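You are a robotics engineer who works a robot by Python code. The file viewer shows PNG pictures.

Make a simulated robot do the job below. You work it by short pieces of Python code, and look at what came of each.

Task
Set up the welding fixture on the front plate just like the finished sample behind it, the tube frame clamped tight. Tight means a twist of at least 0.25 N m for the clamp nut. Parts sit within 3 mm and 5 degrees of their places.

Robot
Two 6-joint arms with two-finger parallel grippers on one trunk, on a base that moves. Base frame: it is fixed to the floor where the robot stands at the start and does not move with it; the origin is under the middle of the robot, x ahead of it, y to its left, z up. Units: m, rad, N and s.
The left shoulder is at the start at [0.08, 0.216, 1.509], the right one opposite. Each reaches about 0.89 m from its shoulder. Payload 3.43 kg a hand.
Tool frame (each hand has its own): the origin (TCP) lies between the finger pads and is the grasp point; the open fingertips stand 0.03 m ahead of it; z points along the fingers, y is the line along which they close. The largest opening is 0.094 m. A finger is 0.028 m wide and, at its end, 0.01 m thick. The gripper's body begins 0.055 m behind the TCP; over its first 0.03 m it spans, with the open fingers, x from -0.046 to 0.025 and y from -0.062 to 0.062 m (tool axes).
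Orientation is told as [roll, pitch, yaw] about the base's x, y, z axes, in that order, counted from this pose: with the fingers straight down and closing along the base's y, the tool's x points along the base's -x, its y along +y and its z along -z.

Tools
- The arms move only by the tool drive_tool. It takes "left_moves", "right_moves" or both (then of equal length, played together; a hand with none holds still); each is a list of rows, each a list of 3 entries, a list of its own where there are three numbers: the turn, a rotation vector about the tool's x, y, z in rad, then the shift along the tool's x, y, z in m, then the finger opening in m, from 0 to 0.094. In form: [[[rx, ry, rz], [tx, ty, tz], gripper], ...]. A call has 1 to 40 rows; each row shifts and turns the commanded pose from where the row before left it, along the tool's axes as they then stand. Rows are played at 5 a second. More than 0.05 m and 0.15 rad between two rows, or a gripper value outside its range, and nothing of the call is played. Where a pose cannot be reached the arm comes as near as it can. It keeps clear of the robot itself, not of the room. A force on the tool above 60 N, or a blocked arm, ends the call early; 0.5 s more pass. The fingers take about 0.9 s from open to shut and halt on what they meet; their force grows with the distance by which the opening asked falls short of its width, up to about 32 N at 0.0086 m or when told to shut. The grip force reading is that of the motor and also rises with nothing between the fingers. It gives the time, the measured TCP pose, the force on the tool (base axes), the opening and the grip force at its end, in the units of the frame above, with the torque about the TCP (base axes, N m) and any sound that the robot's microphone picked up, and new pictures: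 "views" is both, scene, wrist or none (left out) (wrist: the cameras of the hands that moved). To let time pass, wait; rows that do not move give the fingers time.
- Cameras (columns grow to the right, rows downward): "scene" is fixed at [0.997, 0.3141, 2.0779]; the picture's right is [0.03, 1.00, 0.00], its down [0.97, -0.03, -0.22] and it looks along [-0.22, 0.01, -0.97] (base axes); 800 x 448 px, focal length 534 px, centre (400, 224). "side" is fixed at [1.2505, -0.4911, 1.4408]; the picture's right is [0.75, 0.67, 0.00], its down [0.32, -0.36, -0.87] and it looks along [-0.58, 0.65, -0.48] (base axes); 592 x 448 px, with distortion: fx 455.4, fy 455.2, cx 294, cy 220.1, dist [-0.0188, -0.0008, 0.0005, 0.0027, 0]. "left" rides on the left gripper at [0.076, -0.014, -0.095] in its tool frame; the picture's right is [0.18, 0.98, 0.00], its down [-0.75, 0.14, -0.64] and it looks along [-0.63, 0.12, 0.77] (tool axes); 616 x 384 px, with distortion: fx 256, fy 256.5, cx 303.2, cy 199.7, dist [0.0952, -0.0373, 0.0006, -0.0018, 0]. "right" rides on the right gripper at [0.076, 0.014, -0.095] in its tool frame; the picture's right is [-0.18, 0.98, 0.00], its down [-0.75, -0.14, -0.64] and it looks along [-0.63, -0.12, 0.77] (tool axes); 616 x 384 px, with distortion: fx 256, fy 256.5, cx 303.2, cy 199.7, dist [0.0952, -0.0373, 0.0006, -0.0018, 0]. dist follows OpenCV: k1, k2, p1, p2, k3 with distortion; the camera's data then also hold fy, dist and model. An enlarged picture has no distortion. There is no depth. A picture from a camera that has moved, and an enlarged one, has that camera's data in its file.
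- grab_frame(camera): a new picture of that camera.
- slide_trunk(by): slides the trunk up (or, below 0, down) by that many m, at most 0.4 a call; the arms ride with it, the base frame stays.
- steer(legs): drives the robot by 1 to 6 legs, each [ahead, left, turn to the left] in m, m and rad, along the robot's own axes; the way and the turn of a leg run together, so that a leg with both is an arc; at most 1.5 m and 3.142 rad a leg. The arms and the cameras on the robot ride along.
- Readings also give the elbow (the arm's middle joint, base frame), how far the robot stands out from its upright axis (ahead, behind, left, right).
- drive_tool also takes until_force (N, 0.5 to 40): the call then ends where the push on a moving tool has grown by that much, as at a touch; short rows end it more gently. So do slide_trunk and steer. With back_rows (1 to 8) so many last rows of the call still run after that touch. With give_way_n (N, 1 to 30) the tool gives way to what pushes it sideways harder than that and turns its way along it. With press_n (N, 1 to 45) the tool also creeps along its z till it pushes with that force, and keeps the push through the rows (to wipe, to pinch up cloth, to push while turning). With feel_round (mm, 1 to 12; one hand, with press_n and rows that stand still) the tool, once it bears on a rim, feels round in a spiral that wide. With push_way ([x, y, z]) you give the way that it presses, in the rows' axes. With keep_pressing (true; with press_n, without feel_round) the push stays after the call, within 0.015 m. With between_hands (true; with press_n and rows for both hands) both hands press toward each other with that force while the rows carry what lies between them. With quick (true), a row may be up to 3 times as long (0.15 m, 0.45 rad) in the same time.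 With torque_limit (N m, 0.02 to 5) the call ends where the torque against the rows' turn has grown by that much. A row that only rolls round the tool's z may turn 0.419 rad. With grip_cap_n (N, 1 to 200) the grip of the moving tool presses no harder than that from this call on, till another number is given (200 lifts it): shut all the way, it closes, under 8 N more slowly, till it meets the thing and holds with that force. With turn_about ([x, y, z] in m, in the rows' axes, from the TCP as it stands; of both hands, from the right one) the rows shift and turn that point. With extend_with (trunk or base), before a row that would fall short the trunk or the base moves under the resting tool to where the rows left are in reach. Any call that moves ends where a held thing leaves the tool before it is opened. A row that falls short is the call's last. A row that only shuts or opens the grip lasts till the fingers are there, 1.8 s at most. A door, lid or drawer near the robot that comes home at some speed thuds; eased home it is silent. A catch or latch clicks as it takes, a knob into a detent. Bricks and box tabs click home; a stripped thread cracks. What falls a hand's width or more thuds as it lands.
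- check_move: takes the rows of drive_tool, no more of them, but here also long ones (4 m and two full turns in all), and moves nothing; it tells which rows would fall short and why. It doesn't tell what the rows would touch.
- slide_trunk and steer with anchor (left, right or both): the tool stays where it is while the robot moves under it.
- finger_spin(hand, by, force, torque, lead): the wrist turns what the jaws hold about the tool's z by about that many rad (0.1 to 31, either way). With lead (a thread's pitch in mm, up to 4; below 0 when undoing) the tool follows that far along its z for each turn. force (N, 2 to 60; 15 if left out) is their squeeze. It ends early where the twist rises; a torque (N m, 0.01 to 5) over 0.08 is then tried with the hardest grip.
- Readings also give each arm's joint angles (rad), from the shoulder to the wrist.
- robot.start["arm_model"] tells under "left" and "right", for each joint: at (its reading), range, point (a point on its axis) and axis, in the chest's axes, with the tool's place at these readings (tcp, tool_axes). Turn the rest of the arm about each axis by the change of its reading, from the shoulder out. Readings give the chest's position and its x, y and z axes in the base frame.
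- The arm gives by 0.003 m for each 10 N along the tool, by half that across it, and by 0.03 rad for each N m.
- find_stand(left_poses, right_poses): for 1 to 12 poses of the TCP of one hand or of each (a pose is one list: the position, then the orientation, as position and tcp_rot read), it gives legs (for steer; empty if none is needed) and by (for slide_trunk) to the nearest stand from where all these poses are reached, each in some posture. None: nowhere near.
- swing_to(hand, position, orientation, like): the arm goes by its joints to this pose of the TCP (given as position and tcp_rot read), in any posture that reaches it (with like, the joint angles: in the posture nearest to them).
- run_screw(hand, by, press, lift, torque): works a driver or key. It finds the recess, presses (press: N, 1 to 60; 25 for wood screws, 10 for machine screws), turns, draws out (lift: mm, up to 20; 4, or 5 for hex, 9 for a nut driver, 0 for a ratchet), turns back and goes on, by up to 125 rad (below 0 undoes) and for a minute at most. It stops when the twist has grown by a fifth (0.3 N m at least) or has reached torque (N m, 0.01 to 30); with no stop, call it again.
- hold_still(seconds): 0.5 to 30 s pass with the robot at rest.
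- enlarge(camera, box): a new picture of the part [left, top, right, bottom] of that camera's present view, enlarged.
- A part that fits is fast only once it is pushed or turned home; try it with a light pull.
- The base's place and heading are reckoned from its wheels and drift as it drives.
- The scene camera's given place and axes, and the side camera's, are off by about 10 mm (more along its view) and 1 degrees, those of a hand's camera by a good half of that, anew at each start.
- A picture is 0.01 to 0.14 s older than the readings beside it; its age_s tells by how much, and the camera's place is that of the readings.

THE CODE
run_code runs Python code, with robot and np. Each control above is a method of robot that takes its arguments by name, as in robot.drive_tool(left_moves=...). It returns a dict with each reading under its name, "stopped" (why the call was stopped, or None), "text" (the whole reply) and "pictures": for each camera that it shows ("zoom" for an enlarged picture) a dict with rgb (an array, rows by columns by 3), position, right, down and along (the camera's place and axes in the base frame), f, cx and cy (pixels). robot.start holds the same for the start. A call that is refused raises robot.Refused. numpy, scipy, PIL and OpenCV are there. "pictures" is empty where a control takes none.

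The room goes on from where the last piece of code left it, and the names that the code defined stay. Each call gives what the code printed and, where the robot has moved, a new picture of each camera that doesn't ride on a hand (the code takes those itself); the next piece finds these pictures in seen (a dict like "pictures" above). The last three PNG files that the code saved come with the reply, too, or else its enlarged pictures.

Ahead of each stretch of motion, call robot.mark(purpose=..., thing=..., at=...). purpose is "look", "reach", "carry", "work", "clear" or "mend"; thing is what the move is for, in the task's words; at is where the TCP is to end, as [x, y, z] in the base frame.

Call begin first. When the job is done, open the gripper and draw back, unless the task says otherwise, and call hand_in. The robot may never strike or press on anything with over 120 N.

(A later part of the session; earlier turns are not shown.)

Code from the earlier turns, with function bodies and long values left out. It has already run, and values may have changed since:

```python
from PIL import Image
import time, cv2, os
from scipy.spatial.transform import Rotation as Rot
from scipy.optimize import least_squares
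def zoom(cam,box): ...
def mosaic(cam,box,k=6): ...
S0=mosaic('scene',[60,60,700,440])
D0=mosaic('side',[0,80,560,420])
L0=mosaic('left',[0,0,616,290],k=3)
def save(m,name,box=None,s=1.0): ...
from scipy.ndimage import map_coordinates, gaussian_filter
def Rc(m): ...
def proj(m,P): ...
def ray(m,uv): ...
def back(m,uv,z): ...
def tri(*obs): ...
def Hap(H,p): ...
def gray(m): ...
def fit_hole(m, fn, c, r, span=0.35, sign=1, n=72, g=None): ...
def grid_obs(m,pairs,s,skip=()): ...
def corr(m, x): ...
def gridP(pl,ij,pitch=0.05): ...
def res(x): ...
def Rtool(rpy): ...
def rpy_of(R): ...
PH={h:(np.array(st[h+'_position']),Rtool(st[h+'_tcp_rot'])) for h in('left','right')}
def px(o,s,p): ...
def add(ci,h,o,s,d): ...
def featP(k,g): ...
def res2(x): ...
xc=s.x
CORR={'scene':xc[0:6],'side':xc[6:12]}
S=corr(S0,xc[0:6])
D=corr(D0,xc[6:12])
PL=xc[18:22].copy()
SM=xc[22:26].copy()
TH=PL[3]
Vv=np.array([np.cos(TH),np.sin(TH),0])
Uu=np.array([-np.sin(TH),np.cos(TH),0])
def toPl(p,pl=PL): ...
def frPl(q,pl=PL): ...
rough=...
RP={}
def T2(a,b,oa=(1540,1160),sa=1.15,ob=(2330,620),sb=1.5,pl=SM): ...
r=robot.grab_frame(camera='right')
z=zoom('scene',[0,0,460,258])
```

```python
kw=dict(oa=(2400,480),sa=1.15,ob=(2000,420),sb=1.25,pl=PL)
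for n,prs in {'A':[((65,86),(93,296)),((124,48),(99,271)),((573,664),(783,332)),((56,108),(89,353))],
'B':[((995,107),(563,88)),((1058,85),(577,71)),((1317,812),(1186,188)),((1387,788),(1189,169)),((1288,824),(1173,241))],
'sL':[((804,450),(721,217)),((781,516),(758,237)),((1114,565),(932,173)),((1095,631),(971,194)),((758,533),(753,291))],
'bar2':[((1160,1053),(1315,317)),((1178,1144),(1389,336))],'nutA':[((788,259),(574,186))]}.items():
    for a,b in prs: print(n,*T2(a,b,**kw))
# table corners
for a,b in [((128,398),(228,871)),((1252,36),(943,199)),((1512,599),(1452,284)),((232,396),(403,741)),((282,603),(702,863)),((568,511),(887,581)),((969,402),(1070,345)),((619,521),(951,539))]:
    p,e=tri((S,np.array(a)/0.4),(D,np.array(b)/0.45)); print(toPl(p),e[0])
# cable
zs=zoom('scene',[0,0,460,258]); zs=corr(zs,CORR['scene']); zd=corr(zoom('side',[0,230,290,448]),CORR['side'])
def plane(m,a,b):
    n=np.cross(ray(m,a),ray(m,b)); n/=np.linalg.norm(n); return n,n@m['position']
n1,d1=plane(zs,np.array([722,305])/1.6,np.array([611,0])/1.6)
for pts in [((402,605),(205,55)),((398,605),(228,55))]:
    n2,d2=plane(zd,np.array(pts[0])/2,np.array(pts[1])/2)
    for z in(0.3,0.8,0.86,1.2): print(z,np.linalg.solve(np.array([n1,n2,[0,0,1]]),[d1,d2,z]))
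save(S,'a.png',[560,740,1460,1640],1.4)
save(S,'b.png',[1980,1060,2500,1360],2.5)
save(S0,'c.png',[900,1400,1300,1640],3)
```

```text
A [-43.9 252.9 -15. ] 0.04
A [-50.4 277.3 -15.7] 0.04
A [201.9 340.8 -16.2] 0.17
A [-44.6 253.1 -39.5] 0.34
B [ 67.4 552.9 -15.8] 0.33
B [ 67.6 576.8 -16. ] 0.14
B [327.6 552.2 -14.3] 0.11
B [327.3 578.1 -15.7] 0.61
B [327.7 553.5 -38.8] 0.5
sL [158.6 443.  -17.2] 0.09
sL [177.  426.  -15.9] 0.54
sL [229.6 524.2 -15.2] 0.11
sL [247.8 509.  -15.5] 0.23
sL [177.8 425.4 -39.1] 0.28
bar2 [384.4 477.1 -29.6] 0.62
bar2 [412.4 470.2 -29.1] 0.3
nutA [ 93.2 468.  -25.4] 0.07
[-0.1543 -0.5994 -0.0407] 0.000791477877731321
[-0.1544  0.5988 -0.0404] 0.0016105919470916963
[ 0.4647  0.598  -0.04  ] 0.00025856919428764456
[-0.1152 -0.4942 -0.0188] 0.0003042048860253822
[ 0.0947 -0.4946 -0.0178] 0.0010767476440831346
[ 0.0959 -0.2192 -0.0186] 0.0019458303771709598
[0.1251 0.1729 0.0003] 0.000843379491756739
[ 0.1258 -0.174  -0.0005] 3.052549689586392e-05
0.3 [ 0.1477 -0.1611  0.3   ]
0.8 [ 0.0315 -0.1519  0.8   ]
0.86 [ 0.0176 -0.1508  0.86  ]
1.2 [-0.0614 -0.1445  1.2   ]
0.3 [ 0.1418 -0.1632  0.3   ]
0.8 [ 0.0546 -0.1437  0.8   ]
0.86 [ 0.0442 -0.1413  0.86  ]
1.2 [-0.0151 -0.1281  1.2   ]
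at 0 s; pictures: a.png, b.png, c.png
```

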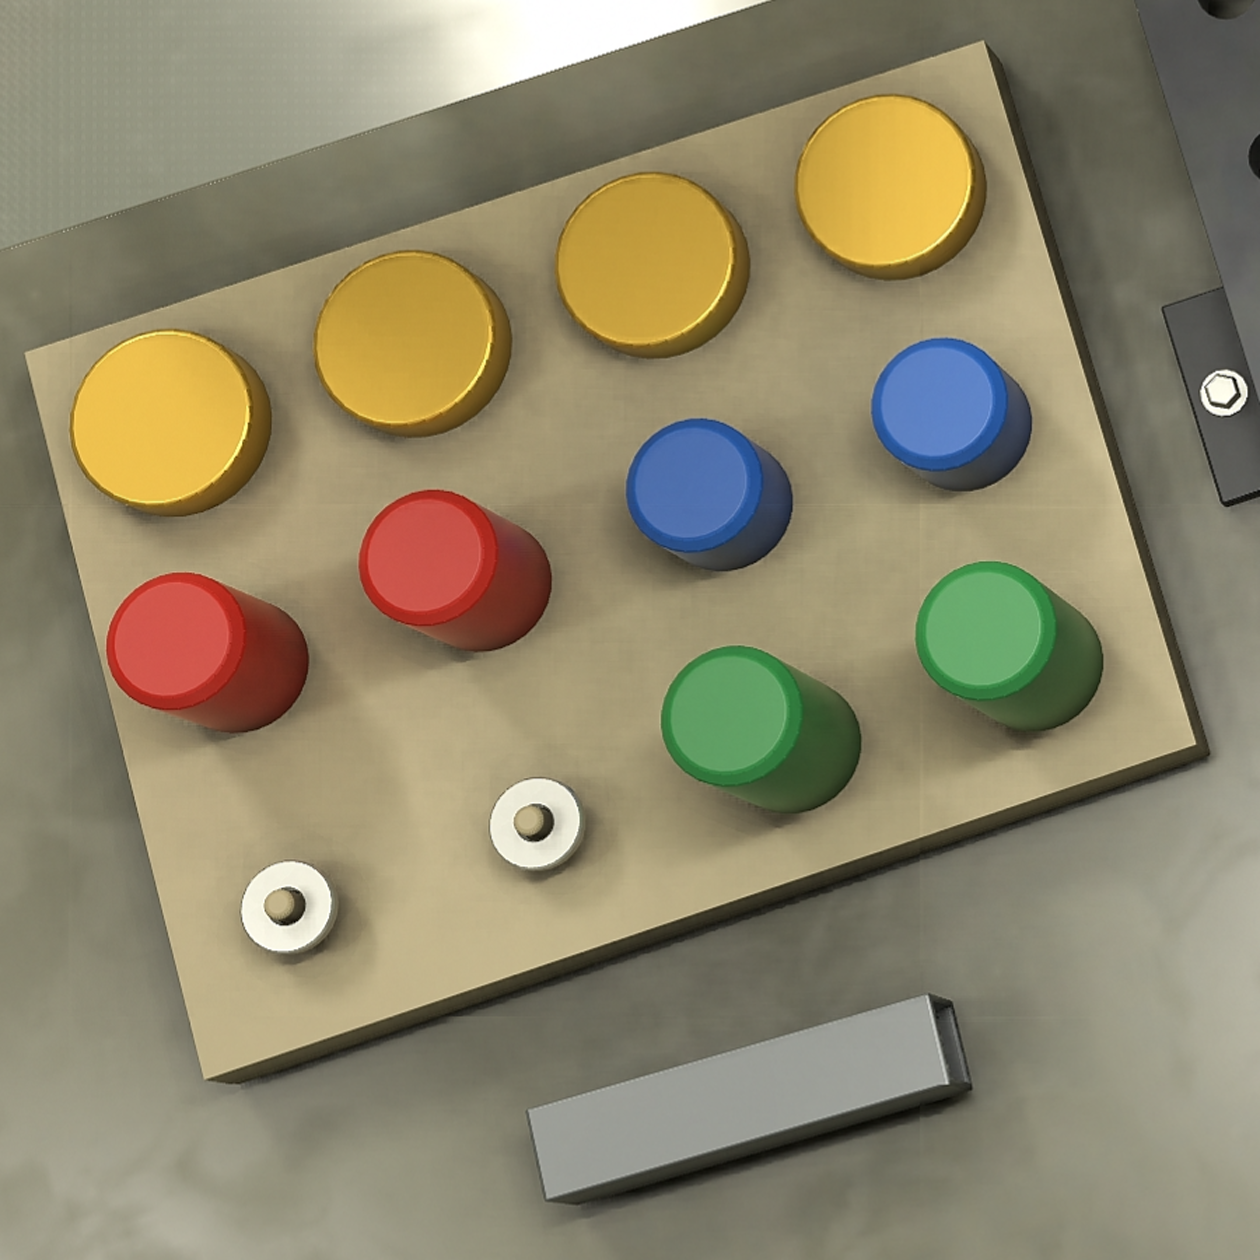

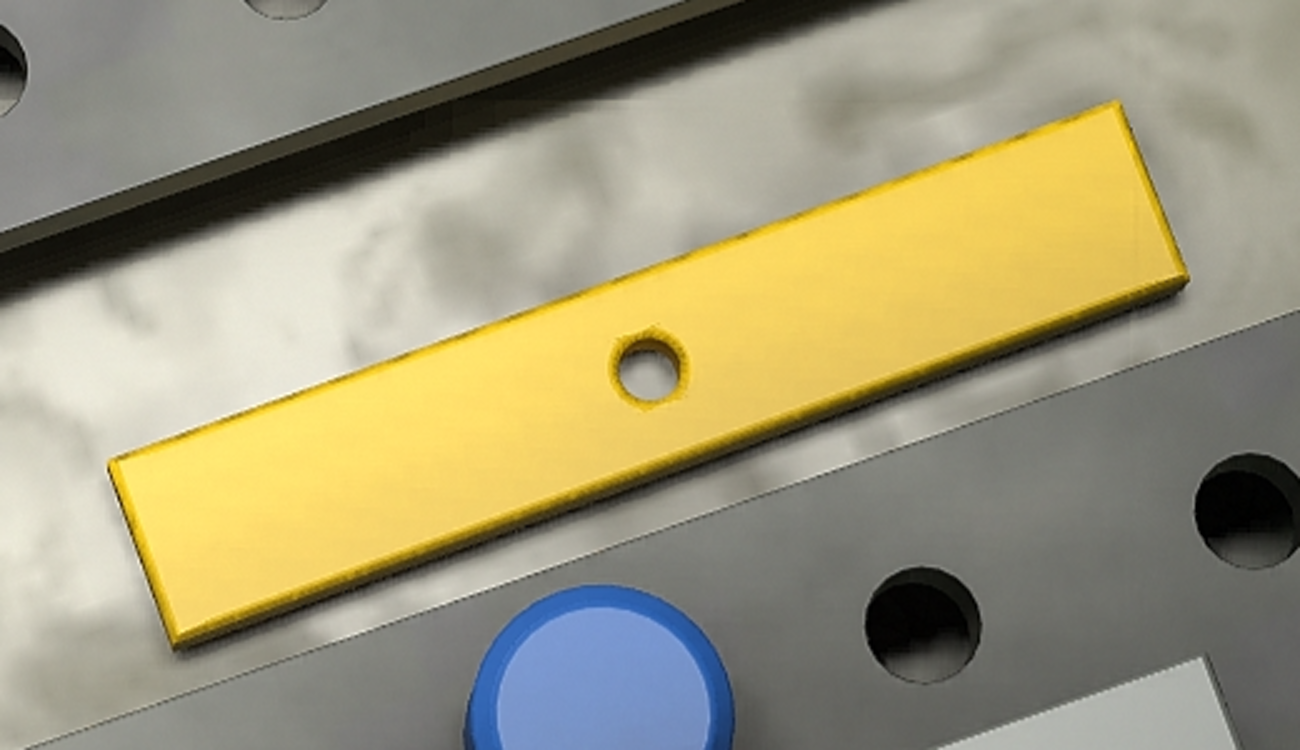

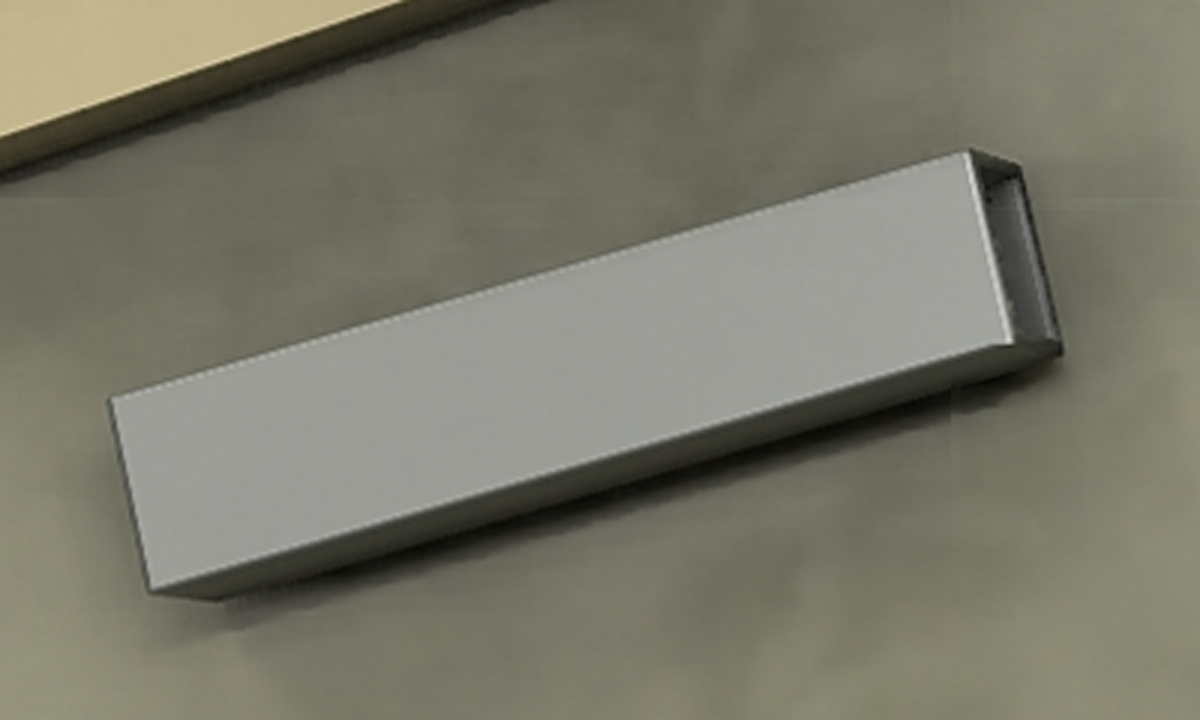

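```python
def col(m):
    if 'c' not in m: m['c']=gaussian_filter(np.sqrt(m['rgb'].astype(np.float32)),(0.6,0.6,0))
    return m['c']
def edge_search(m,P,T,w):
    uv=proj(m,P); t=proj(m,P+T*1e-4)-uv; t/=np.linalg.norm(t,axis=1,keepdims=True); n=np.stack([-t[:,1],t[:,0]],1)
    s=np.arange(-w,w+0.01,0.25)
    c=col(m); v=0
    for o in(-1.5,0,1.5):
        q=uv[:,None]+n[:,None]*s[None,:,None]+o*t[:,None]
        v=v+np.stack([map_coordinates(c[...,k],[q[...,1],q[...,0]],order=1,mode='nearest') for k in range(3)],-1)
    g=np.linalg.norm(np.gradient(gaussian_filter(v,(0,2,0)),axis=1),axis=2)
    k=g.argmax(1)
    inside=(uv[:,0]>w+2)&(uv[:,1]>w+2)&(uv[:,0]<c.shape[1]-w-2)&(uv[:,1]<c.shape[0]-w-2)
    ok=(k>0)&(k<len(s)-1)&inside
    return uv+n*s[k][:,None],n,ok
def fit_model(fn,x0,ws=(6,3,2),prior=None,scale=1e-3):
    # fn(x)-> list of (cam,P,T)
    x=np.array(x0,float)
    for w in ws:
        ob=[edge_search(m,P,T,w) for m,P,T in fn(x)]
        def rr(x):
            r=[(((proj(m,P)-q)*n).sum(1))[ok] for (m,P,T),(q,n,ok) in zip(fn(x),ob)]
            if prior is not None: r.append(prior(x))
            return np.concatenate(r)
        s=least_squares(rr,x,loss='cauchy',f_scale=0.5,x_scale=scale); x=s.x
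    return x,np.median(np.abs(s.fun)),len(s.fun)
def circ(c,r,a0=0,a1=2*np.pi,n=60):
    a=np.linspace(a0,a1,n,endpoint=False)
    return c+r*np.stack([np.cos(a),np.sin(a),0*a],1),np.stack([-np.sin(a),np.cos(a),0*a],1)
def seg(a,b,n=30):
    t=np.linspace(0.06,0.94,n)[:,None]; return a+(b-a)*t,np.tile((b-a)/np.linalg.norm(b-a),(n,1))
def overlay(m,curves,name,pad=40,s=2,colr=(255,0,255)):
    uv=np.concatenate([proj(m,P) for P in curves]); l,t=np.maximum(uv.min(0)-pad,0).astype(int); r,b=(uv.max(0)+pad).astype(int)
    im=cv2.resize(m['rgb'][t:b,l:r],None,fx=s,fy=s,interpolation=cv2.INTER_CUBIC)
    for p in (uv-[l,t]+0.5)*s-0.5: cv2.circle(im,(int(round(p[0]*16)),int(round(p[1]*16))),14,colr,-1,cv2.LINE_AA,4)
    if name: Image.fromarray(im).save(name)
    return im
OB={}; cur=[]
def facing(m,c): d=m['position']-c; return np.arctan2(d[1],d[0])
for k in ['blue1','blue2','red1','red2','green1','green2','Sblue1','Sblue2','Sred1','Sred2','Sgreen1','Sgreen2']:
    pl=SM if k[0]=='S' else PL
    q=toPl(RP[k],pl)
    if k[0]!='S':
        q[0]=-0.010 if k[0]!='g' else 0.060
    else: q[:2]=np.round(q[:2]/0.05)*0.05; q[2]={'b':0.03,'r':0.045,'g':0.058}[k[1]]
    def fn(x):
        c=frPl(x[:3],pl); aD=facing(D,c); aS=facing(S,c)
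        return [(S,*circ(c,x[3])),(D,*circ(c,x[3],aD-1.5,aD+1.5)),(D,*circ(c,x[3],aD+2.3,aD+4.0)),(S,*circ(c-[0,0,0.003],x[4],aS+1.7,aS+4.6))]
    x,e,n=fit_model(fn,[*q,0.016,0.019],ws=(4,3,2)); OB[k]=x; print(k,x*1000,e,n)
    if k[0]!='S': cur+=fn(x)
for k in ['gold1','gold2','gold3','gold4']:
    q=toPl(RP[k]); q[2]=-0.004
    def fn(x):
        c=frPl([x[0],x[1],-0.0182]); aD=facing(D,c); aS=facing(S,c); t=c+[0,0,0.0125]
        return [(S,*circ(c,x[2],aS-1.3,aS+1.3)),(D,*circ(c,x[2],aD-1.4,aD+1.4)),(S,*circ(c+[0,0,x[3]],x[2],aS+1.7,aS+4.6)),(D,*circ(c+[0,0,x[3]],x[2],aD+1.7,aD+4.6))]
    x,e,n=fit_model(fn,[*q[:2],0.025,0.013],ws=(4,3,2)); OB[k]=x; print(k,x*1000,e,n); cur+=fn(x)
for k in ['wash1','wash2']:
    q=toPl(RP[k])
    def fn(x):
        c=frPl(x[:3]); aD=facing(D,c)
        return [(S,*circ(c,x[3])),(D,*circ(c,x[3],aD+1.7,aD+4.6)),(D,*circ(c-[0,0,x[4]],x[3],aD-1.4,aD+1.4))]
    x,e,n=fit_model(fn,[*q,0.0125,0.004],ws=(4,3,2)); OB[k]=x; print(k,x*1000,e,n); cur+=fn(x)
overlay(S,[P for m,P,T in cur if m is S],'a.png',s=1.6); overlay(D,[P for m,P,T in cur if m is D],'b.png',s=1.6);
```

```text
blue1 [  -9.8918 -254.9985   14.48     15.0584   18.2025] 0.1435544885317962 240
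blue2 [ -10.0438 -323.0738   14.2277   15.013    18.1621] 0.16702972566570776 240
red1 [ -10.0975 -391.1875   28.1289   15.1392   18.1418] 0.31935145307036567 240
red2 [ -10.0565 -459.1752   28.1641   15.1942   18.2097] 0.24715749616329824 240
green1 [  60.0493 -254.9234   42.4382   14.9406   18.2628] 0.16708796341454363 240
green2 [  60.0099 -322.9856   42.2611   14.9856   18.2721] 0.20845526285876873 240
Sblue1 [-99.9794 -99.9528  32.2297  14.905   18.2751] 0.2200702552272215 240
Sblue2 [-99.9351  49.9662  32.0093  15.0324  18.3461] 0.28346853829767243 240
Sred1 [  -0.0518 -149.919    45.9148   14.88     18.2919] 0.16204139358864827 240
Sred2 [ -0.1416 150.0315  45.824   14.8345  18.3058] 0.22083009321914465 240
Sgreen1 [ 99.9781 -99.8929  60.      14.9485  18.3056] 0.2650507231432675 240
Sgreen2 [ 99.8844 100.0272  60.0066  14.875   18.3513] 0.23642573690981505 240
gold1 [ -79.8356 -254.7652   24.4398   13.7512] 0.25523167275825365 240
gold2 [ -80.1517 -322.8699   24.6614   13.6202] 0.2907892011611026 240
gold3 [ -80.1261 -390.9073   24.6583   13.5445] 0.2653809167860611 240
gold4 [ -79.917  -459.0543   24.5797   13.7836] 0.3083416789547548 240
wash1 [  60.1063 -391.1055   -5.7954   11.8658    4.1475] 0.23876485955658971 180
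wash2 [  60.0439 -459.1712   -5.7666   11.8801    4.2425] 0.030582677901998867 180
at 0 s; pictures: a.png, b.png
```

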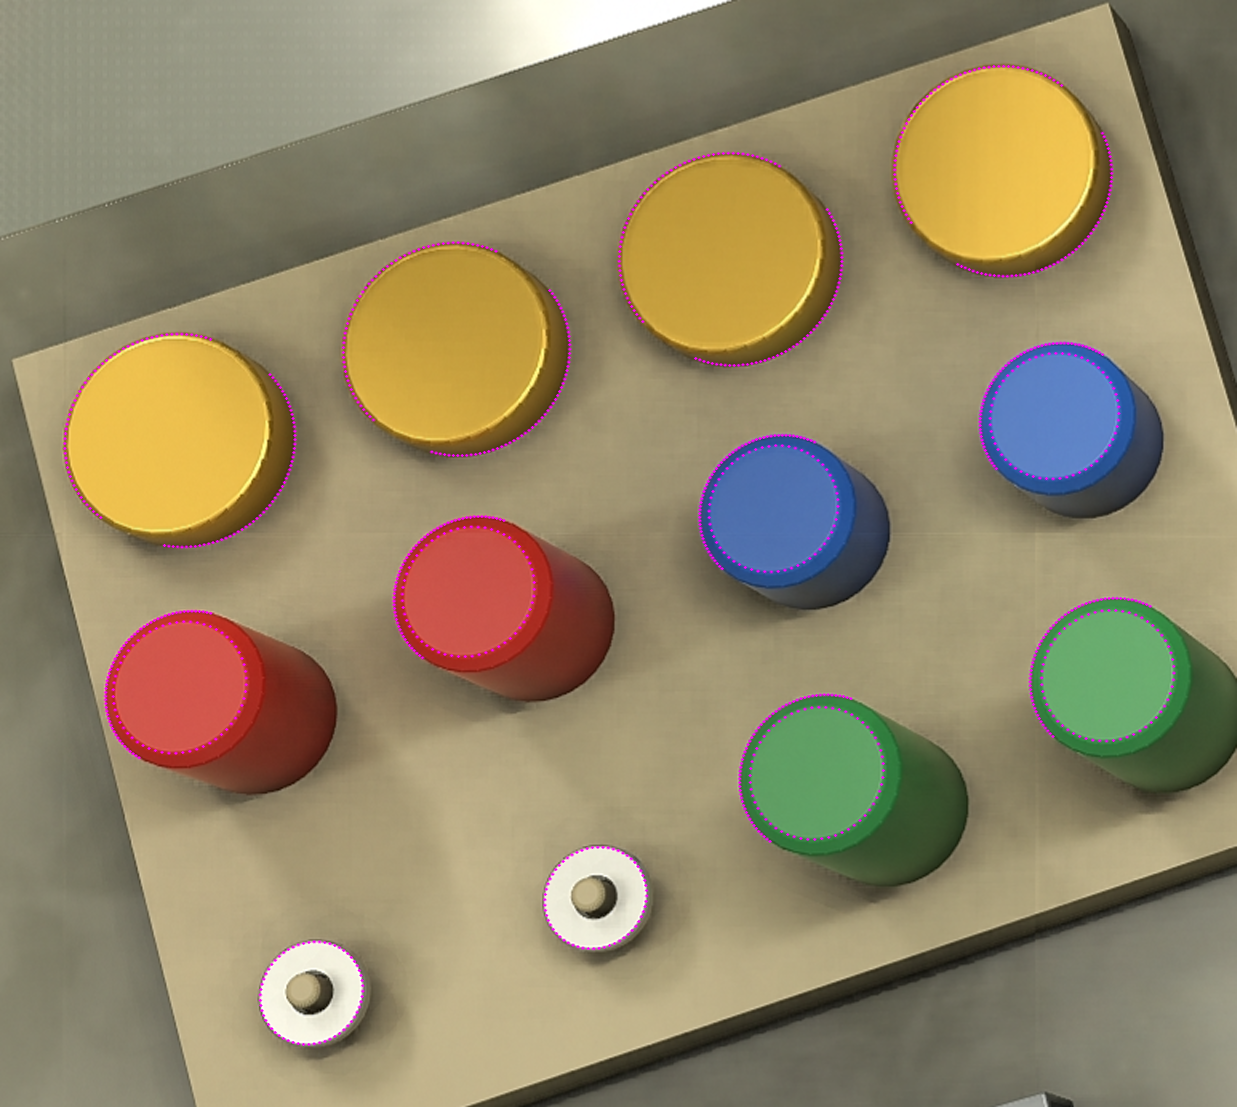

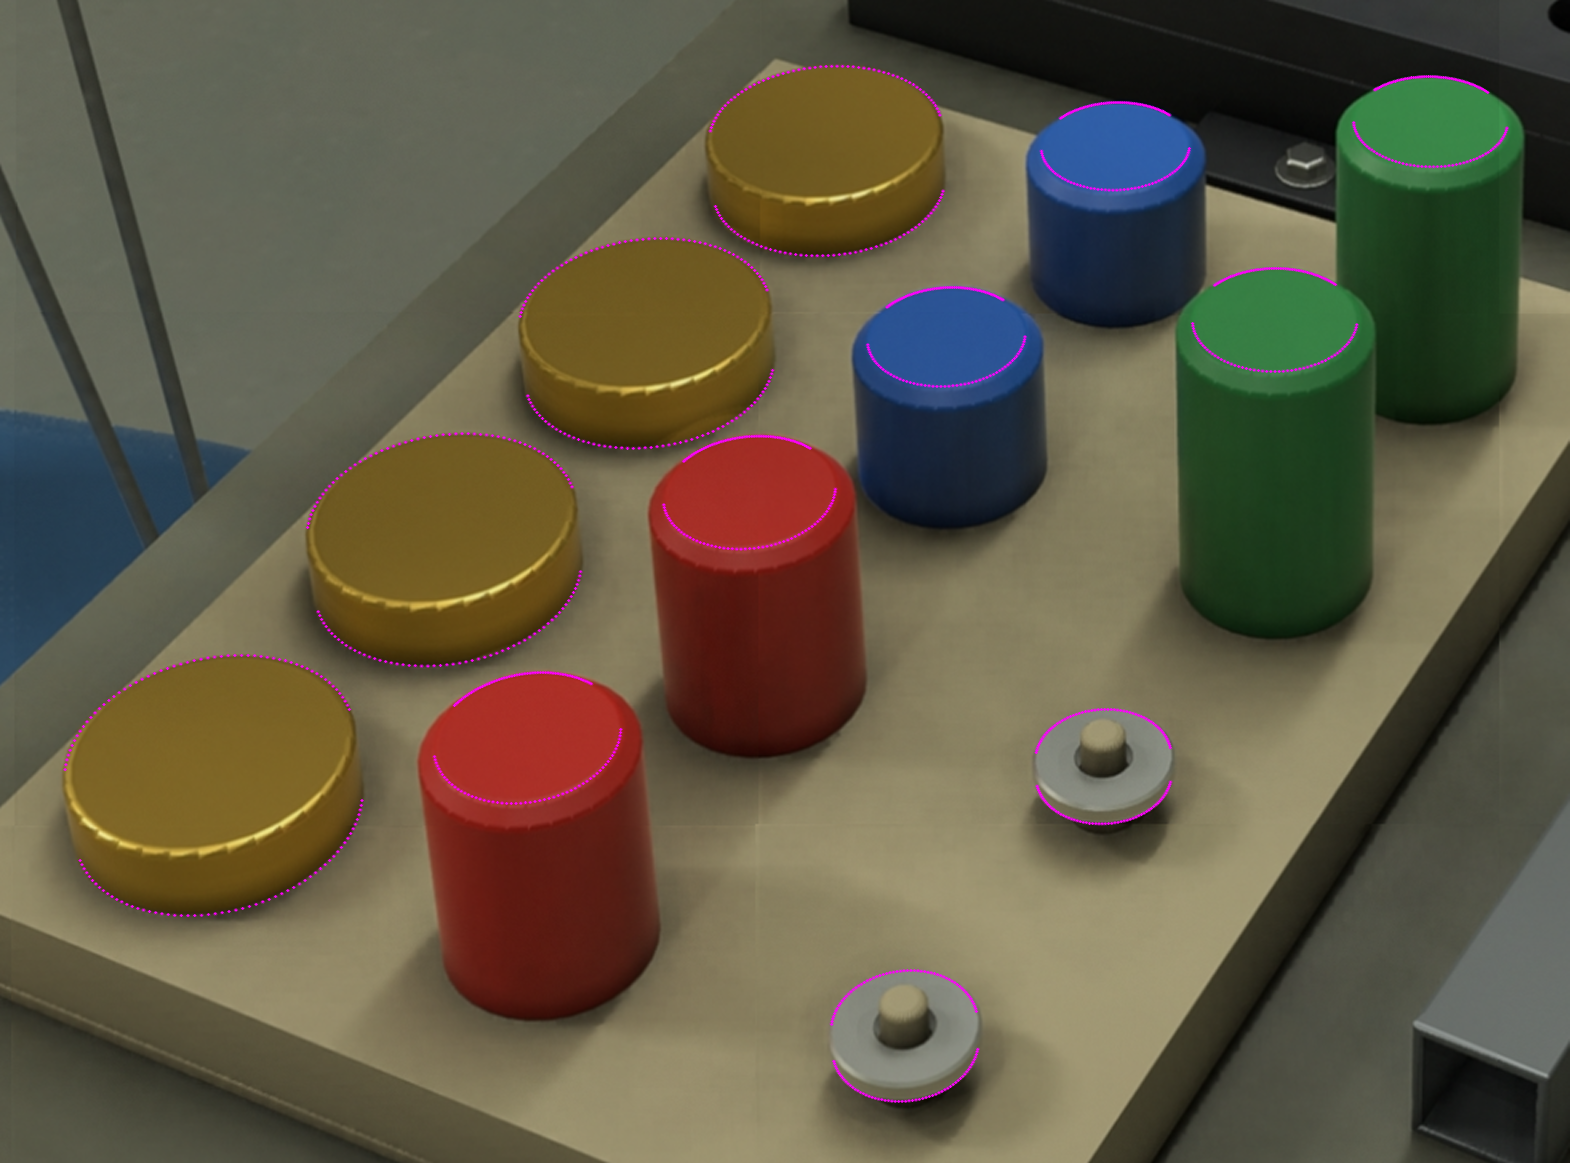

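```python
def box_corners(x,Lx,Wd,z0,z1,pl=None):
    pl=PL if pl is None else pl
    a=np.array([np.cos(x[2]),np.sin(x[2])]); b=np.array([-a[1],a[0]])
    c=[x[:2]+sa*a*Lx/2+sb*b*Wd/2 for sa,sb in((-1,-1),(1,-1),(1,1),(-1,1))]
    return frPl([[*p,z1] for p in c],pl),frPl([[*p,z0] for p in c],pl)
def box_sil(m,top,bot,both=False):
    out=[]; c=top.mean(0)
    for i in range(4):
        j=(i+1)%4; mid=(top[i]+top[j])/2; n=mid-c
        vis=(m['position']-mid)@n>0
        if vis: out.append((m,*seg(bot[i],bot[j])))
        if (not vis) or both: out.append((m,*seg(top[i],top[j])))
    return out
def init(pts,z,o,s):
    q=toPl(back(S,px(o,s,np.array(pts)),PL[2]+z))[:,:2]; d=(q[2]+q[3]-q[0]-q[1])/2
    return [*q.mean(0),np.arctan2(d[1],d[0]),np.linalg.norm(d),np.linalg.norm(q[0]-q[1])]
ZT=-0.040
parts={'tubeA':([(65,86),(124,48),(513,704),(573,664)],0.025,(2400,480),1.15),'tubeB':([(995,107),(1058,85),(1317,812),(1387,788)],0.025,(2400,480),1.15),
'shortL':([(804,450),(781,516),(1114,565),(1095,631)],0.025,(2400,480),1.15),'bar2':([(661,1108),(675,1199),(1160,1053),(1178,1144)],0.012,(2400,480),1.15),
'bar1':([(108,460),(174,645),(1120,100),(1188,280)],0.012,(1980,1060),2.5),'shortR':([(108,399),(150,591),(970,149),(1012,345)],0.025,(900,1400),3)}
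cur=[]
for k,(pts,h,o,s_) in parts.items():
    x0=init(pts,ZT+h,o,s_)
    def fn(x):
        t,b=box_corners(x,x[3],x[4],ZT,ZT+h); return box_sil(S,t,b)
    x,e,n=fit_model(fn,x0,ws=(4,2)); OB[k]=x; cur+=fn(x); print(k,x[:2]*1000,np.degrees(x[2]),x[3:]*1000,e,'| init',np.array(x0[:2])*1000,np.degrees(x0[2]))
for k,p in (('nutA',(788,259)),('nutB',(528,851))):
    q=toPl(back(S,px((2400,480),1.15,p),PL[2]-0.025))
    def fn(x):
        c=frPl([x[0],x[1],-0.025]); aS=facing(S,c)
        return [(S,*circ(c,x[2])),(S,*circ(c,x[3],aS+1.7,aS+4.6))]
    x,e,n=fit_model(fn,[*q[:2],0.0045,0.0195],ws=(3,2)); OB[k]=x; cur+=fn(x); print(k,x*1000,e)
overlay(S,[P for m,P,T in cur if m is S and toPl(P)[0,1]>0.22],'a.png',s=1.2)
def crop(m,p,half,s=4):
    u=proj(m,p).astype(int); im=m['rgb'][max(0,u[1]-half):u[1]+half,max(0,u[0]-half):u[0]+half]
    return cv2.resize(im,None,fx=s,fy=s,interpolation=cv2.INTER_CUBIC)
def bright(im,g=0.55): return (255*(im/255.)**g).astype(np.uint8)
Image.fromarray(bright(np.hstack([crop(D,frPl([0.093,0.468,-0.03]),80),crop(D,frPl([0,-0.05,0.06],SM),80)]))).save('b.png')
Image.fromarray(np.hstack([crop(D,frPl([0,-0.05,0.04]),110),crop(S,frPl([0,-0.05,0.04]),110)])).save('c.png')
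```

```text
tubeA [ 78.6374 296.4874] 14.308392926231651 [260.0888  24.3017] 0.018123158718966186 | init [ 78.8844 296.7169] 14.143653208959156
tubeB [197.5982 564.8536] 0.40661654954338905 [260.5097  24.5574] 0.03964566149905107 | init [197.8163 564.7624] 0.1683457252185323
shortL [203.5152 475.0586] 49.735400610686746 [109.0261  24.4303] 0.22821086724387502 | init [203.5784 475.1691] 49.5223026592746
bar2 [379.6907 392.4975] 77.2020923700309 [165.0054  29.8827] 0.029573269358437723 | init [379.7472 392.2947] 77.14877776276299
bar1 [172.7557  84.2474] 90.73811168088861 [165.9041  30.4415] 0.00831465039913181 | init [172.6424  84.2339] 90.74517623285936
shortR [ 146.0687 -361.2957] 87.29945774369185 [108.2048  24.791 ] 0.014081631628618786 | init [ 146.0389 -361.2305] 87.1221664770988
nutA [ 93.2065 467.6019   4.2403  18.3318] 0.18272256241195312
nutB [254.2944 305.4219   4.2886  18.4667] 0.1339362915684603
at 0 s; pictures: a.png, b.png, c.png
```

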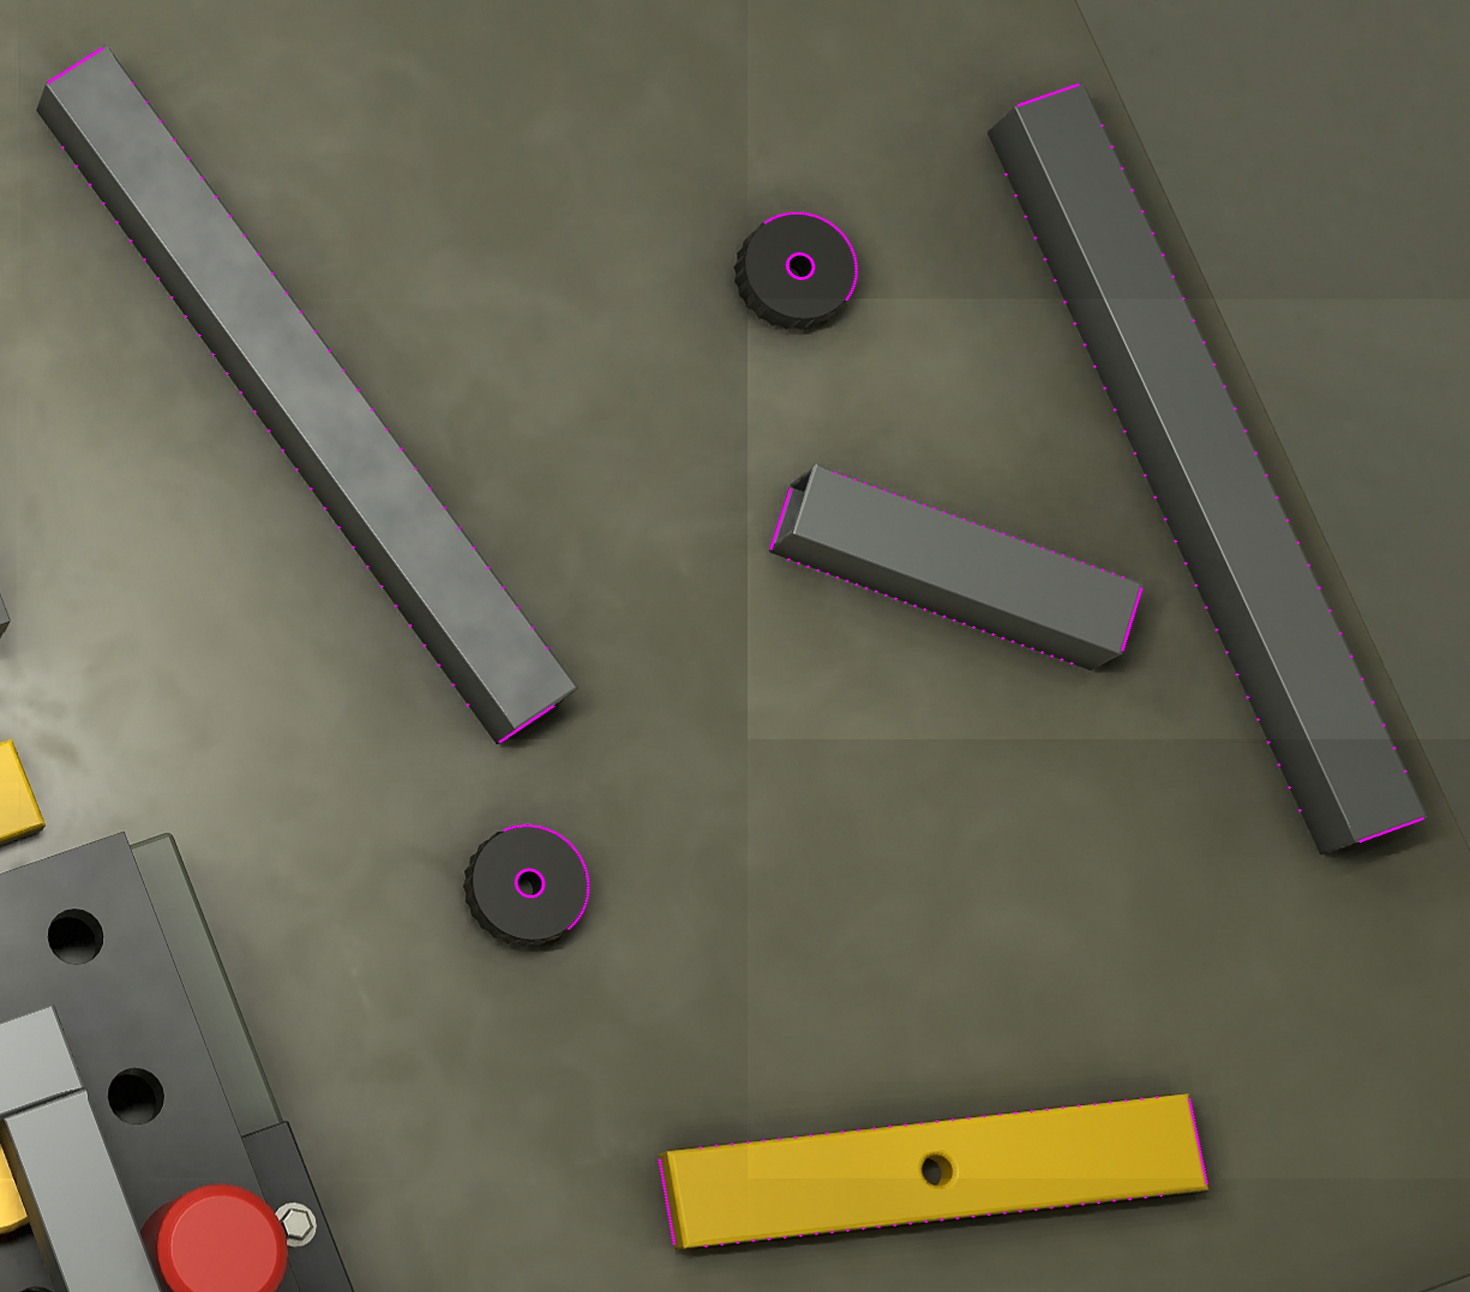

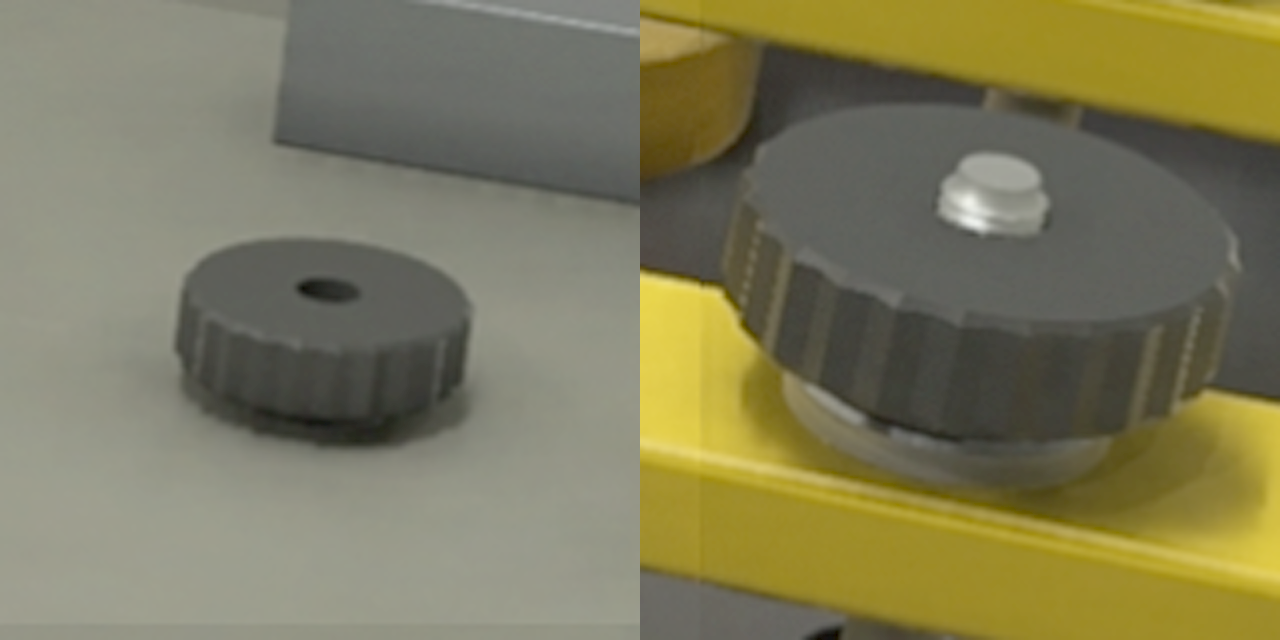

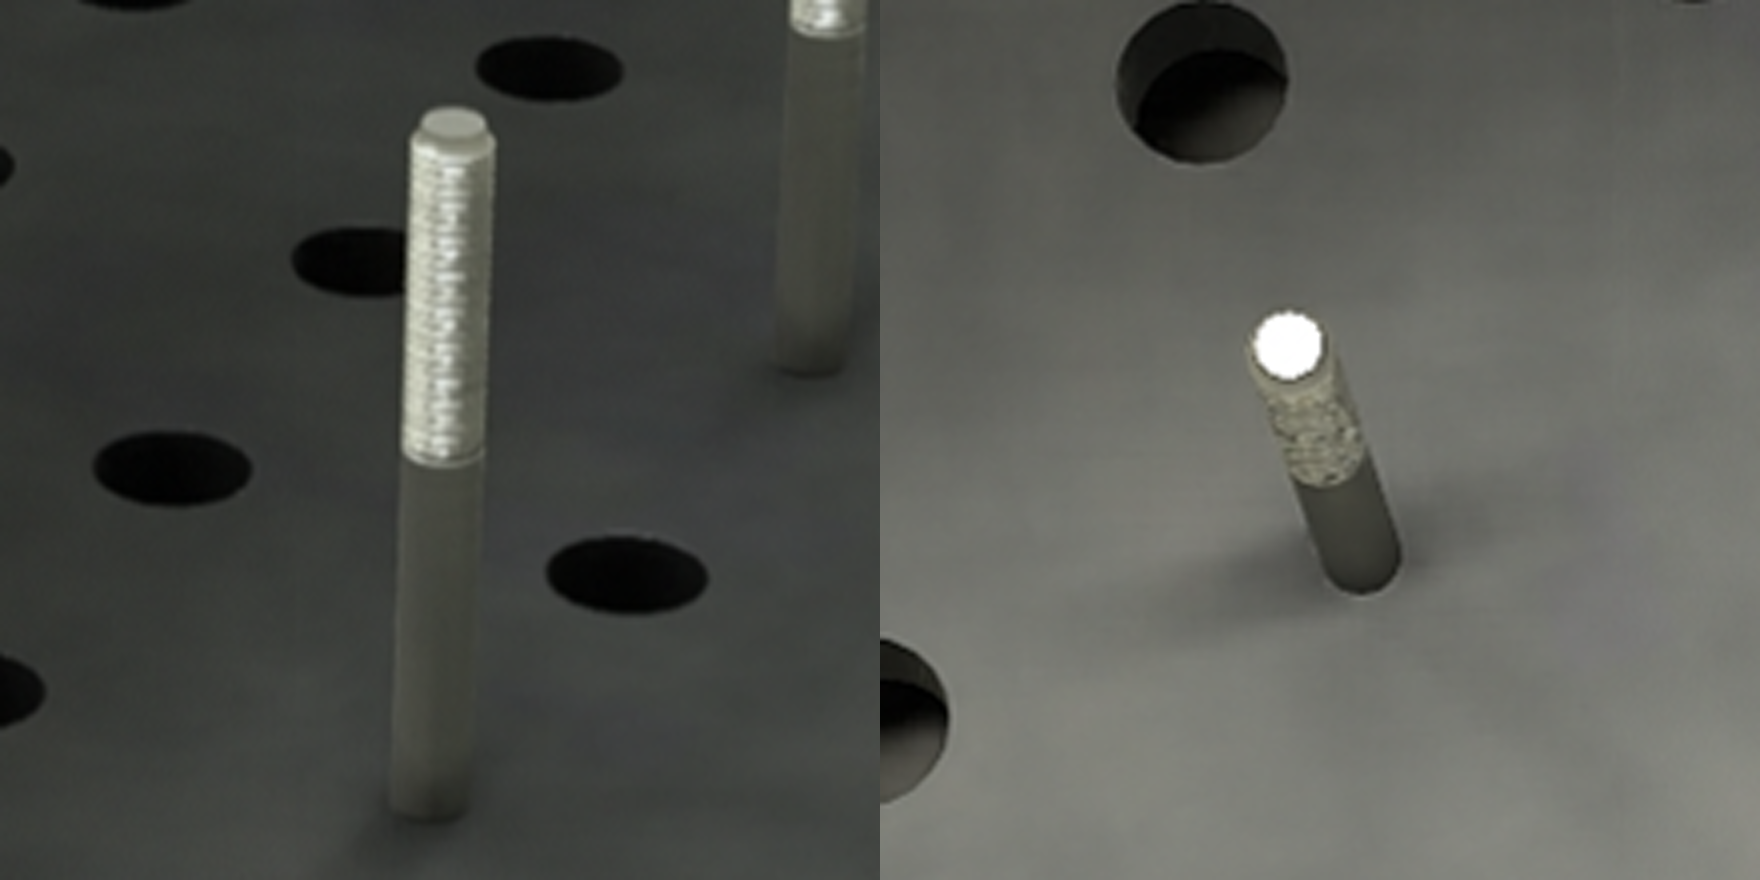

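```python
AM=robot.start['arm_model']
def fk(h,q,full=False):
    a=AM[h]; R=np.eye(3); t=np.zeros(3); pts=[]
    for i in range(7):
        ax=np.array(a['axis'][i],float); p=np.array(a['point'][i])
        pts.append(R@p+t)
        if np.linalg.norm(ax)<0.5: continue
        Ri=Rot.from_rotvec(ax/np.linalg.norm(ax)*(q[i]-a['at'][i])).as_matrix()
        t=R@(p-Ri@p)+t; R=R@Ri
    P=R@np.array(a['tcp'])+t; RR=R@np.array(a['tool_axes']).T
    return (P,RR,pts) if full else (P,RR)
IDX=[0,1,3,4,5,6]
def ik(h,p,R,q0=None):
    rg=np.array(AM[h]['range'])[IDX]
    if q0 is None:
        sh=np.array(AM[h]['point'][1]); az=np.arctan2(p[1]-sh[1],p[0]-sh[0]); yaw=rpy_of(R)[2]
        q0=np.array([az*(1 if h=='left' else -1),0.3,0,1.3,0,-1.6,np.clip((yaw-az+np.pi)%(2*np.pi)-np.pi,-2.9,2.9)*(1 if h=='left' else -1)])
    def f(v):
        q=np.zeros(7); q[IDX]=v; P,RR=fk(h,q)
        return np.r_[P-p,0.2*Rot.from_matrix(RR@R.T).as_rotvec()]
    s=least_squares(f,np.clip(q0[IDX],rg[:,0]+1e-3,rg[:,1]-1e-3),bounds=(rg[:,0],rg[:,1]))
    q=np.zeros(7); q[IDX]=s.x
    return q,np.linalg.norm(s.fun),np.minimum(s.x-rg[:,0],rg[:,1]-s.x).min()
def test(Xr,Yr,hd,dz,items):
    o=frPl([Xr,Yr,0]); o[2]=1.5082+dz; Rb=Rot.from_euler('z',hd).as_matrix()
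    for h,n,X,Y,Z,yaw in items:
        p=Rb.T@(frPl(np.array([X,Y,Z+30])/1000)-o); R=Rb.T@Rtool([0,0,TH+np.radians(yaw)])
        q,e,m=ik(h,p,R); sh=np.array(AM[h]['point'][1])
        print(f'{h[0]} {n:8s} r={np.linalg.norm((p-sh)[:2]):.3f} err={e*1000:.1f} margin={m:.2f}',np.round(q[IDX],2),np.round(p[:2],2))
items=[('right','gold1',-80,-255,-16,-90),('right','gold1up',-80,-255,90,-90),('right','gold4',-80,-459,-16,-90),('right','wash2',60,-459,-14,-90),('right','shortR',146,-361,-36,-90),
('right','g(50,100)',50,100,2,-90),('right','gr',100,100,25,0),('right','blue',-100,-100,5,-90),('right','blueup',-100,-100,100,-90),('right','blue2',-100,50,5,-90),('right','red',0,150,20,-90),('right','stud',0,50,100,-90),
('left','tubeA',79,296,-36,14),('left','tubeAup',79,296,100,14),('left','tubeB',198,565,-36,0),('left','shortL',204,475,-36,50),('left','bar1',173,84,-36,-90),('left','nutB',254,305,-38,0),('left','near',-68,0,18,-90),('left','nearup',-68,0,100,-90),('left','studR',0,-50,90,0),('left','studL',0,50,90,0)]
test(-0.36,0.08,0,0,items)
test(-0.36,0.08,0,-0.15,[('left','bar2',380,392,-38,-103),('left','bar2up',380,392,20,-103),('left','bar2up',380,392,70,-103)])
print(frPl([-0.36,0.08,0]))
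# sample front face and riser
for a,b in [((621,609),(1052,573)),((637,599),(1063,513)),((1010,471),(1163,314))]:
    p,e=tri((S,np.array(a)/0.4),(D,np.array(b)/0.45)); print(toPl(p),e[0])
# gripper housing corners from the side view (left hand)
pL,RL=PH['left']
for n,uv in {'house -y front bottom':(341,441),'house -y front top':(345,325),'house -y back top':(139,277),'carrier outer front bottom':(250,519),'carrier outer front top':(252,462),'finger step outer front':(243,768),'tip outer front':(255,921)}.items():
    d=ray(D,px((1620,0),2,uv)); xx=-0.024 if 'house' in n else -0.014
    if 'back' in n: xx=0.024
    o=RL.T@(D['position']-pL); dd=RL.T@d; print(n,(o+dd*(xx-o[0])/dd[0])*1000)
```

```text
r gold1    r=0.287 err=0.0 margin=0.41 [ 0.08 -0.19  1.79  0.   -1.6   1.19] [ 0.37 -0.24]
r gold1up  r=0.287 err=0.0 margin=0.07 [ 0.08 -0.17  2.1   0.   -1.94  1.19] [ 0.37 -0.24]
r gold4    r=0.408 err=0.0 margin=0.44 [ 0.57  0.15  1.42 -0.   -1.57  0.71] [ 0.42 -0.43]
r wash2    r=0.511 err=0.0 margin=0.59 [ 0.36  0.49  0.92 -0.   -1.41  0.92] [ 0.56 -0.39]
r shortR   r=0.536 err=0.0 margin=0.50 [ 0.11  0.67  0.54  0.   -1.2   1.17] [ 0.61 -0.27]
r g(50,100) r=0.468 err=0.0 margin=0.45 [-0.86  0.33  1.23  0.   -1.56  2.13] [0.39 0.14]
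r gr       r=0.511 err=0.0 margin=0.45 [-0.8   0.46  1.09  0.   -1.56  0.51] [0.43 0.15]
r blue     r=0.251 err=0.0 margin=0.36 [-0.49 -0.29  1.94  0.   -1.65  1.77] [ 0.3 -0.1]
r blueup   r=0.251 err=0.0 margin=0.05 [-0.49 -0.26  2.21  0.   -1.96  1.77] [ 0.3 -0.1]
r blue2    r=0.317 err=0.0 margin=0.34 [-0.98 -0.11  1.78  0.   -1.67  2.25] [0.26 0.05]
r red      r=0.458 err=0.0 margin=0.38 [-1.01  0.29  1.34  0.   -1.63  2.28] [0.32 0.17]
r stud     r=0.400 err=0.0 margin=0.07 [-0.82  0.15  1.79  0.   -1.93  2.09] [0.35 0.08]
l tubeA    r=0.302 err=0.0 margin=0.47 [ 0.4  -0.14  1.68 -0.   -1.54  0.14] [0.36 0.33]
l tubeAup  r=0.302 err=0.0 margin=0.04 [ 0.4  -0.12  2.09 -0.   -1.97  0.14] [0.36 0.33]
l tubeB    r=0.517 err=0.0 margin=0.71 [ 0.92  0.55  0.75 -0.   -1.3  -0.62] [0.39 0.63]
l shortL   r=0.475 err=0.0 margin=0.60 [ 0.76  0.38  1.03 -0.   -1.41  0.41] [0.42 0.54]
l bar1     r=0.433 err=0.0 margin=0.53 [-0.13  0.23  1.24  0.   -1.48 -1.14] [0.51 0.16]
l nutB     r=0.477 err=0.0 margin=0.61 [ 0.38  0.39  1.01 -0.   -1.4  -0.09] [0.52 0.39]
l near     r=0.304 err=0.0 margin=0.30 [-0.75 -0.14  1.85  0.   -1.71 -0.53] [0.3  0.01]
l nearup   r=0.304 err=0.0 margin=0.04 [-0.75 -0.11  2.08  0.   -1.97 -0.53] [0.3  0.01]
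l studR    r=0.383 err=0.0 margin=0.09 [-0.66  0.1   1.82  0.   -1.91  0.96] [ 0.38 -0.02]
l studL    r=0.307 err=0.0 margin=0.07 [-0.47 -0.11  2.05  0.   -1.94  0.77] [0.35 0.08]
l bar2     r=0.615 err=0.0 margin=0.50 [ 0.51  0.87  0.64 -0.   -1.51 -2.01] [0.62 0.51]
l bar2up   r=0.615 err=0.0 margin=0.29 [ 0.51  0.84  0.87 -0.   -1.71 -2.01] [0.62 0.51]
l bar2up   r=0.615 err=0.0 margin=0.16 [ 0.51  0.86  0.99 -0.   -1.85 -2.01] [0.62 0.51]
[0.2968 0.2385 0.8985]
[ 0.2059 -0.1945  0.0098] 0.001046892743798739
[ 0.2051 -0.174   0.0472] 2.199581831794616e-06
[0.2055 0.1764 0.0492] 0.00040105396676905176
house -y front bottom [-24.     -47.7911 -56.2341]
house -y front top [-24.     -46.9934 -75.4756]
house -y back top [ 24.     -46.3558 -74.8004]
carrier outer front bottom [-14.     -59.3467 -43.407 ]
carrier outer front top [-14.     -58.8357 -52.9953]
finger step outer front [-14.     -61.2029  -0.3236]
tip outer front [-14.     -58.2428  28.2234]
at 0 s; pictures: none, as the robot has not moved
```

```python
def row(p0,R0_,p1,R1,g):
    return [Rot.from_matrix(R0_.T@R1).as_rotvec().tolist(),(R0_.T@(p1-p0)).tolist(),float(g)]
o=frPl([-0.36,0.08,0]); o[2]=0
def chk(h,lst):
    p,R=PH[h]; rows=[]
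    for X,Y,Z,yaw in lst:
        p1=frPl(np.array([X,Y,Z+30])/1000)-o; R1=Rtool([0,0,TH+np.radians(yaw)])
        rows.append(row(p,R,p1,R1,0.06)); p,R=p1,R1
    print(robot.check_move(**{h+'_moves':rows})['text'])
chk('right',[(-80,-255,80,-90),(-80,-255,-16,-90),(-80,-255,80,-90),(-100,-100,90,-90),(-100,-100,15,-90),(-100,50,90,-90),(-100,50,15,-90),(-50,100,90,-90),(-50,100,2,-90),(0,150,90,-90),(100,100,100,-90),(146,-361,30,-90),(146,-361,-36,-90)])
chk('left',[(198,565,80,0),(198,565,-36,0),(79,296,95,0),(-68,0,95,-90),(-68,0,18,-90),(0,-50,100,0),(0,50,100,0),(0,50,60,60),(0,50,60,120)])
sc=corr(robot.start['pictures']['scene'],CORR['scene'])
p,e=tri((sc,(797,232)),(D,np.array([1392,95])/0.45)); print('lamp',toPl(p),e)
```

```text
right hand would fall short: row 8, 9, 10, 11 (row 8: the arm would meet the robot's body; short by 0.025 m and 0.0 rad; another posture of the arm reaches the last pose; with extend_with the robot looks for a place from which the rows are in reach)
every row is in reach
lamp [0.3667 0.7892 0.1184] [np.float64(0.010100071200993533), np.float64(0.010100071200993412)]
at 0 s; pictures: scene, side
```

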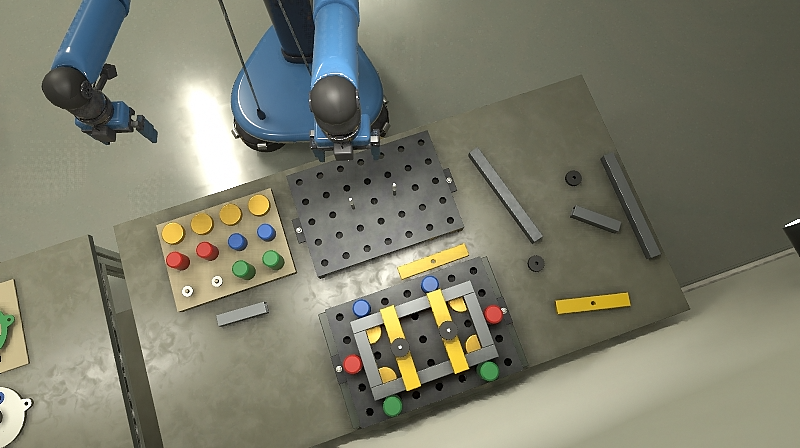

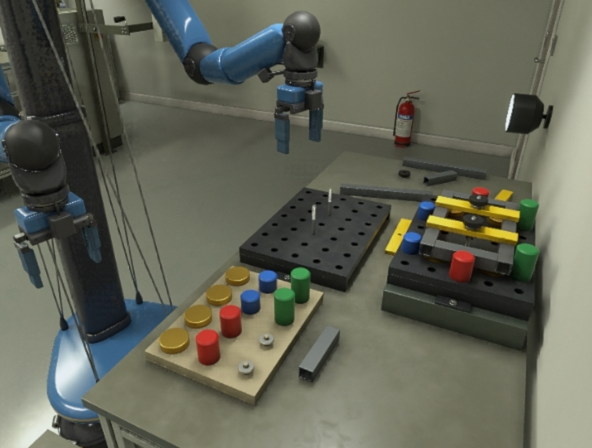

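```python
def chk2(ll,rl,o):
    out={}
    n=max(len(ll),len(rl))
    for h,lst in(('left',ll),('right',rl)):
        p,R=PH[h]; rows=[]; lst=list(lst)+[lst[-1]]*(n-len(lst))
        for X,Y,Z,yaw in lst:
            p1=frPl(np.array([X,Y,Z+30])/1000)-o; R1=Rtool([0,0,TH+np.radians(yaw)])
            rows.append(row(p,R,p1,R1,0.06)); p,R=p1,R1
        out[h+'_moves']=rows
    print(robot.check_move(**out)['text'])
chk2([(198,565,60,0)],[(-80,-255,80,-90),(-80,-255,-16,-90),(-80,-255,80,-90),(-100,-100,90,-90),(-100,-100,15,-90),(-100,50,90,-90),(-100,50,15,-90),(-50,100,90,-90),(-50,100,2,-90),(0,150,90,-90),(0,150,20,-90),(100,100,100,-90),(146,-361,30,-90),(146,-361,-36,-90)],o)
chk2([(198,565,60,0),(79,296,95,0),(-68,0,95,-90),(-68,0,18,-90),(0,-50,100,0),(0,-50,50,-60),(0,-50,50,60)],[(146,-361,30,-90)],o)
```

```text
right hand would fall short: row 8, 9, 10, 11 (row 8: the arm would meet the robot's body; short by 0.02 m and 0.0 rad; another posture of the arm reaches the last pose; with extend_with the robot looks for a place from which the rows are in reach)
every row is in reach
at 0 s; pictures: scene, side
```

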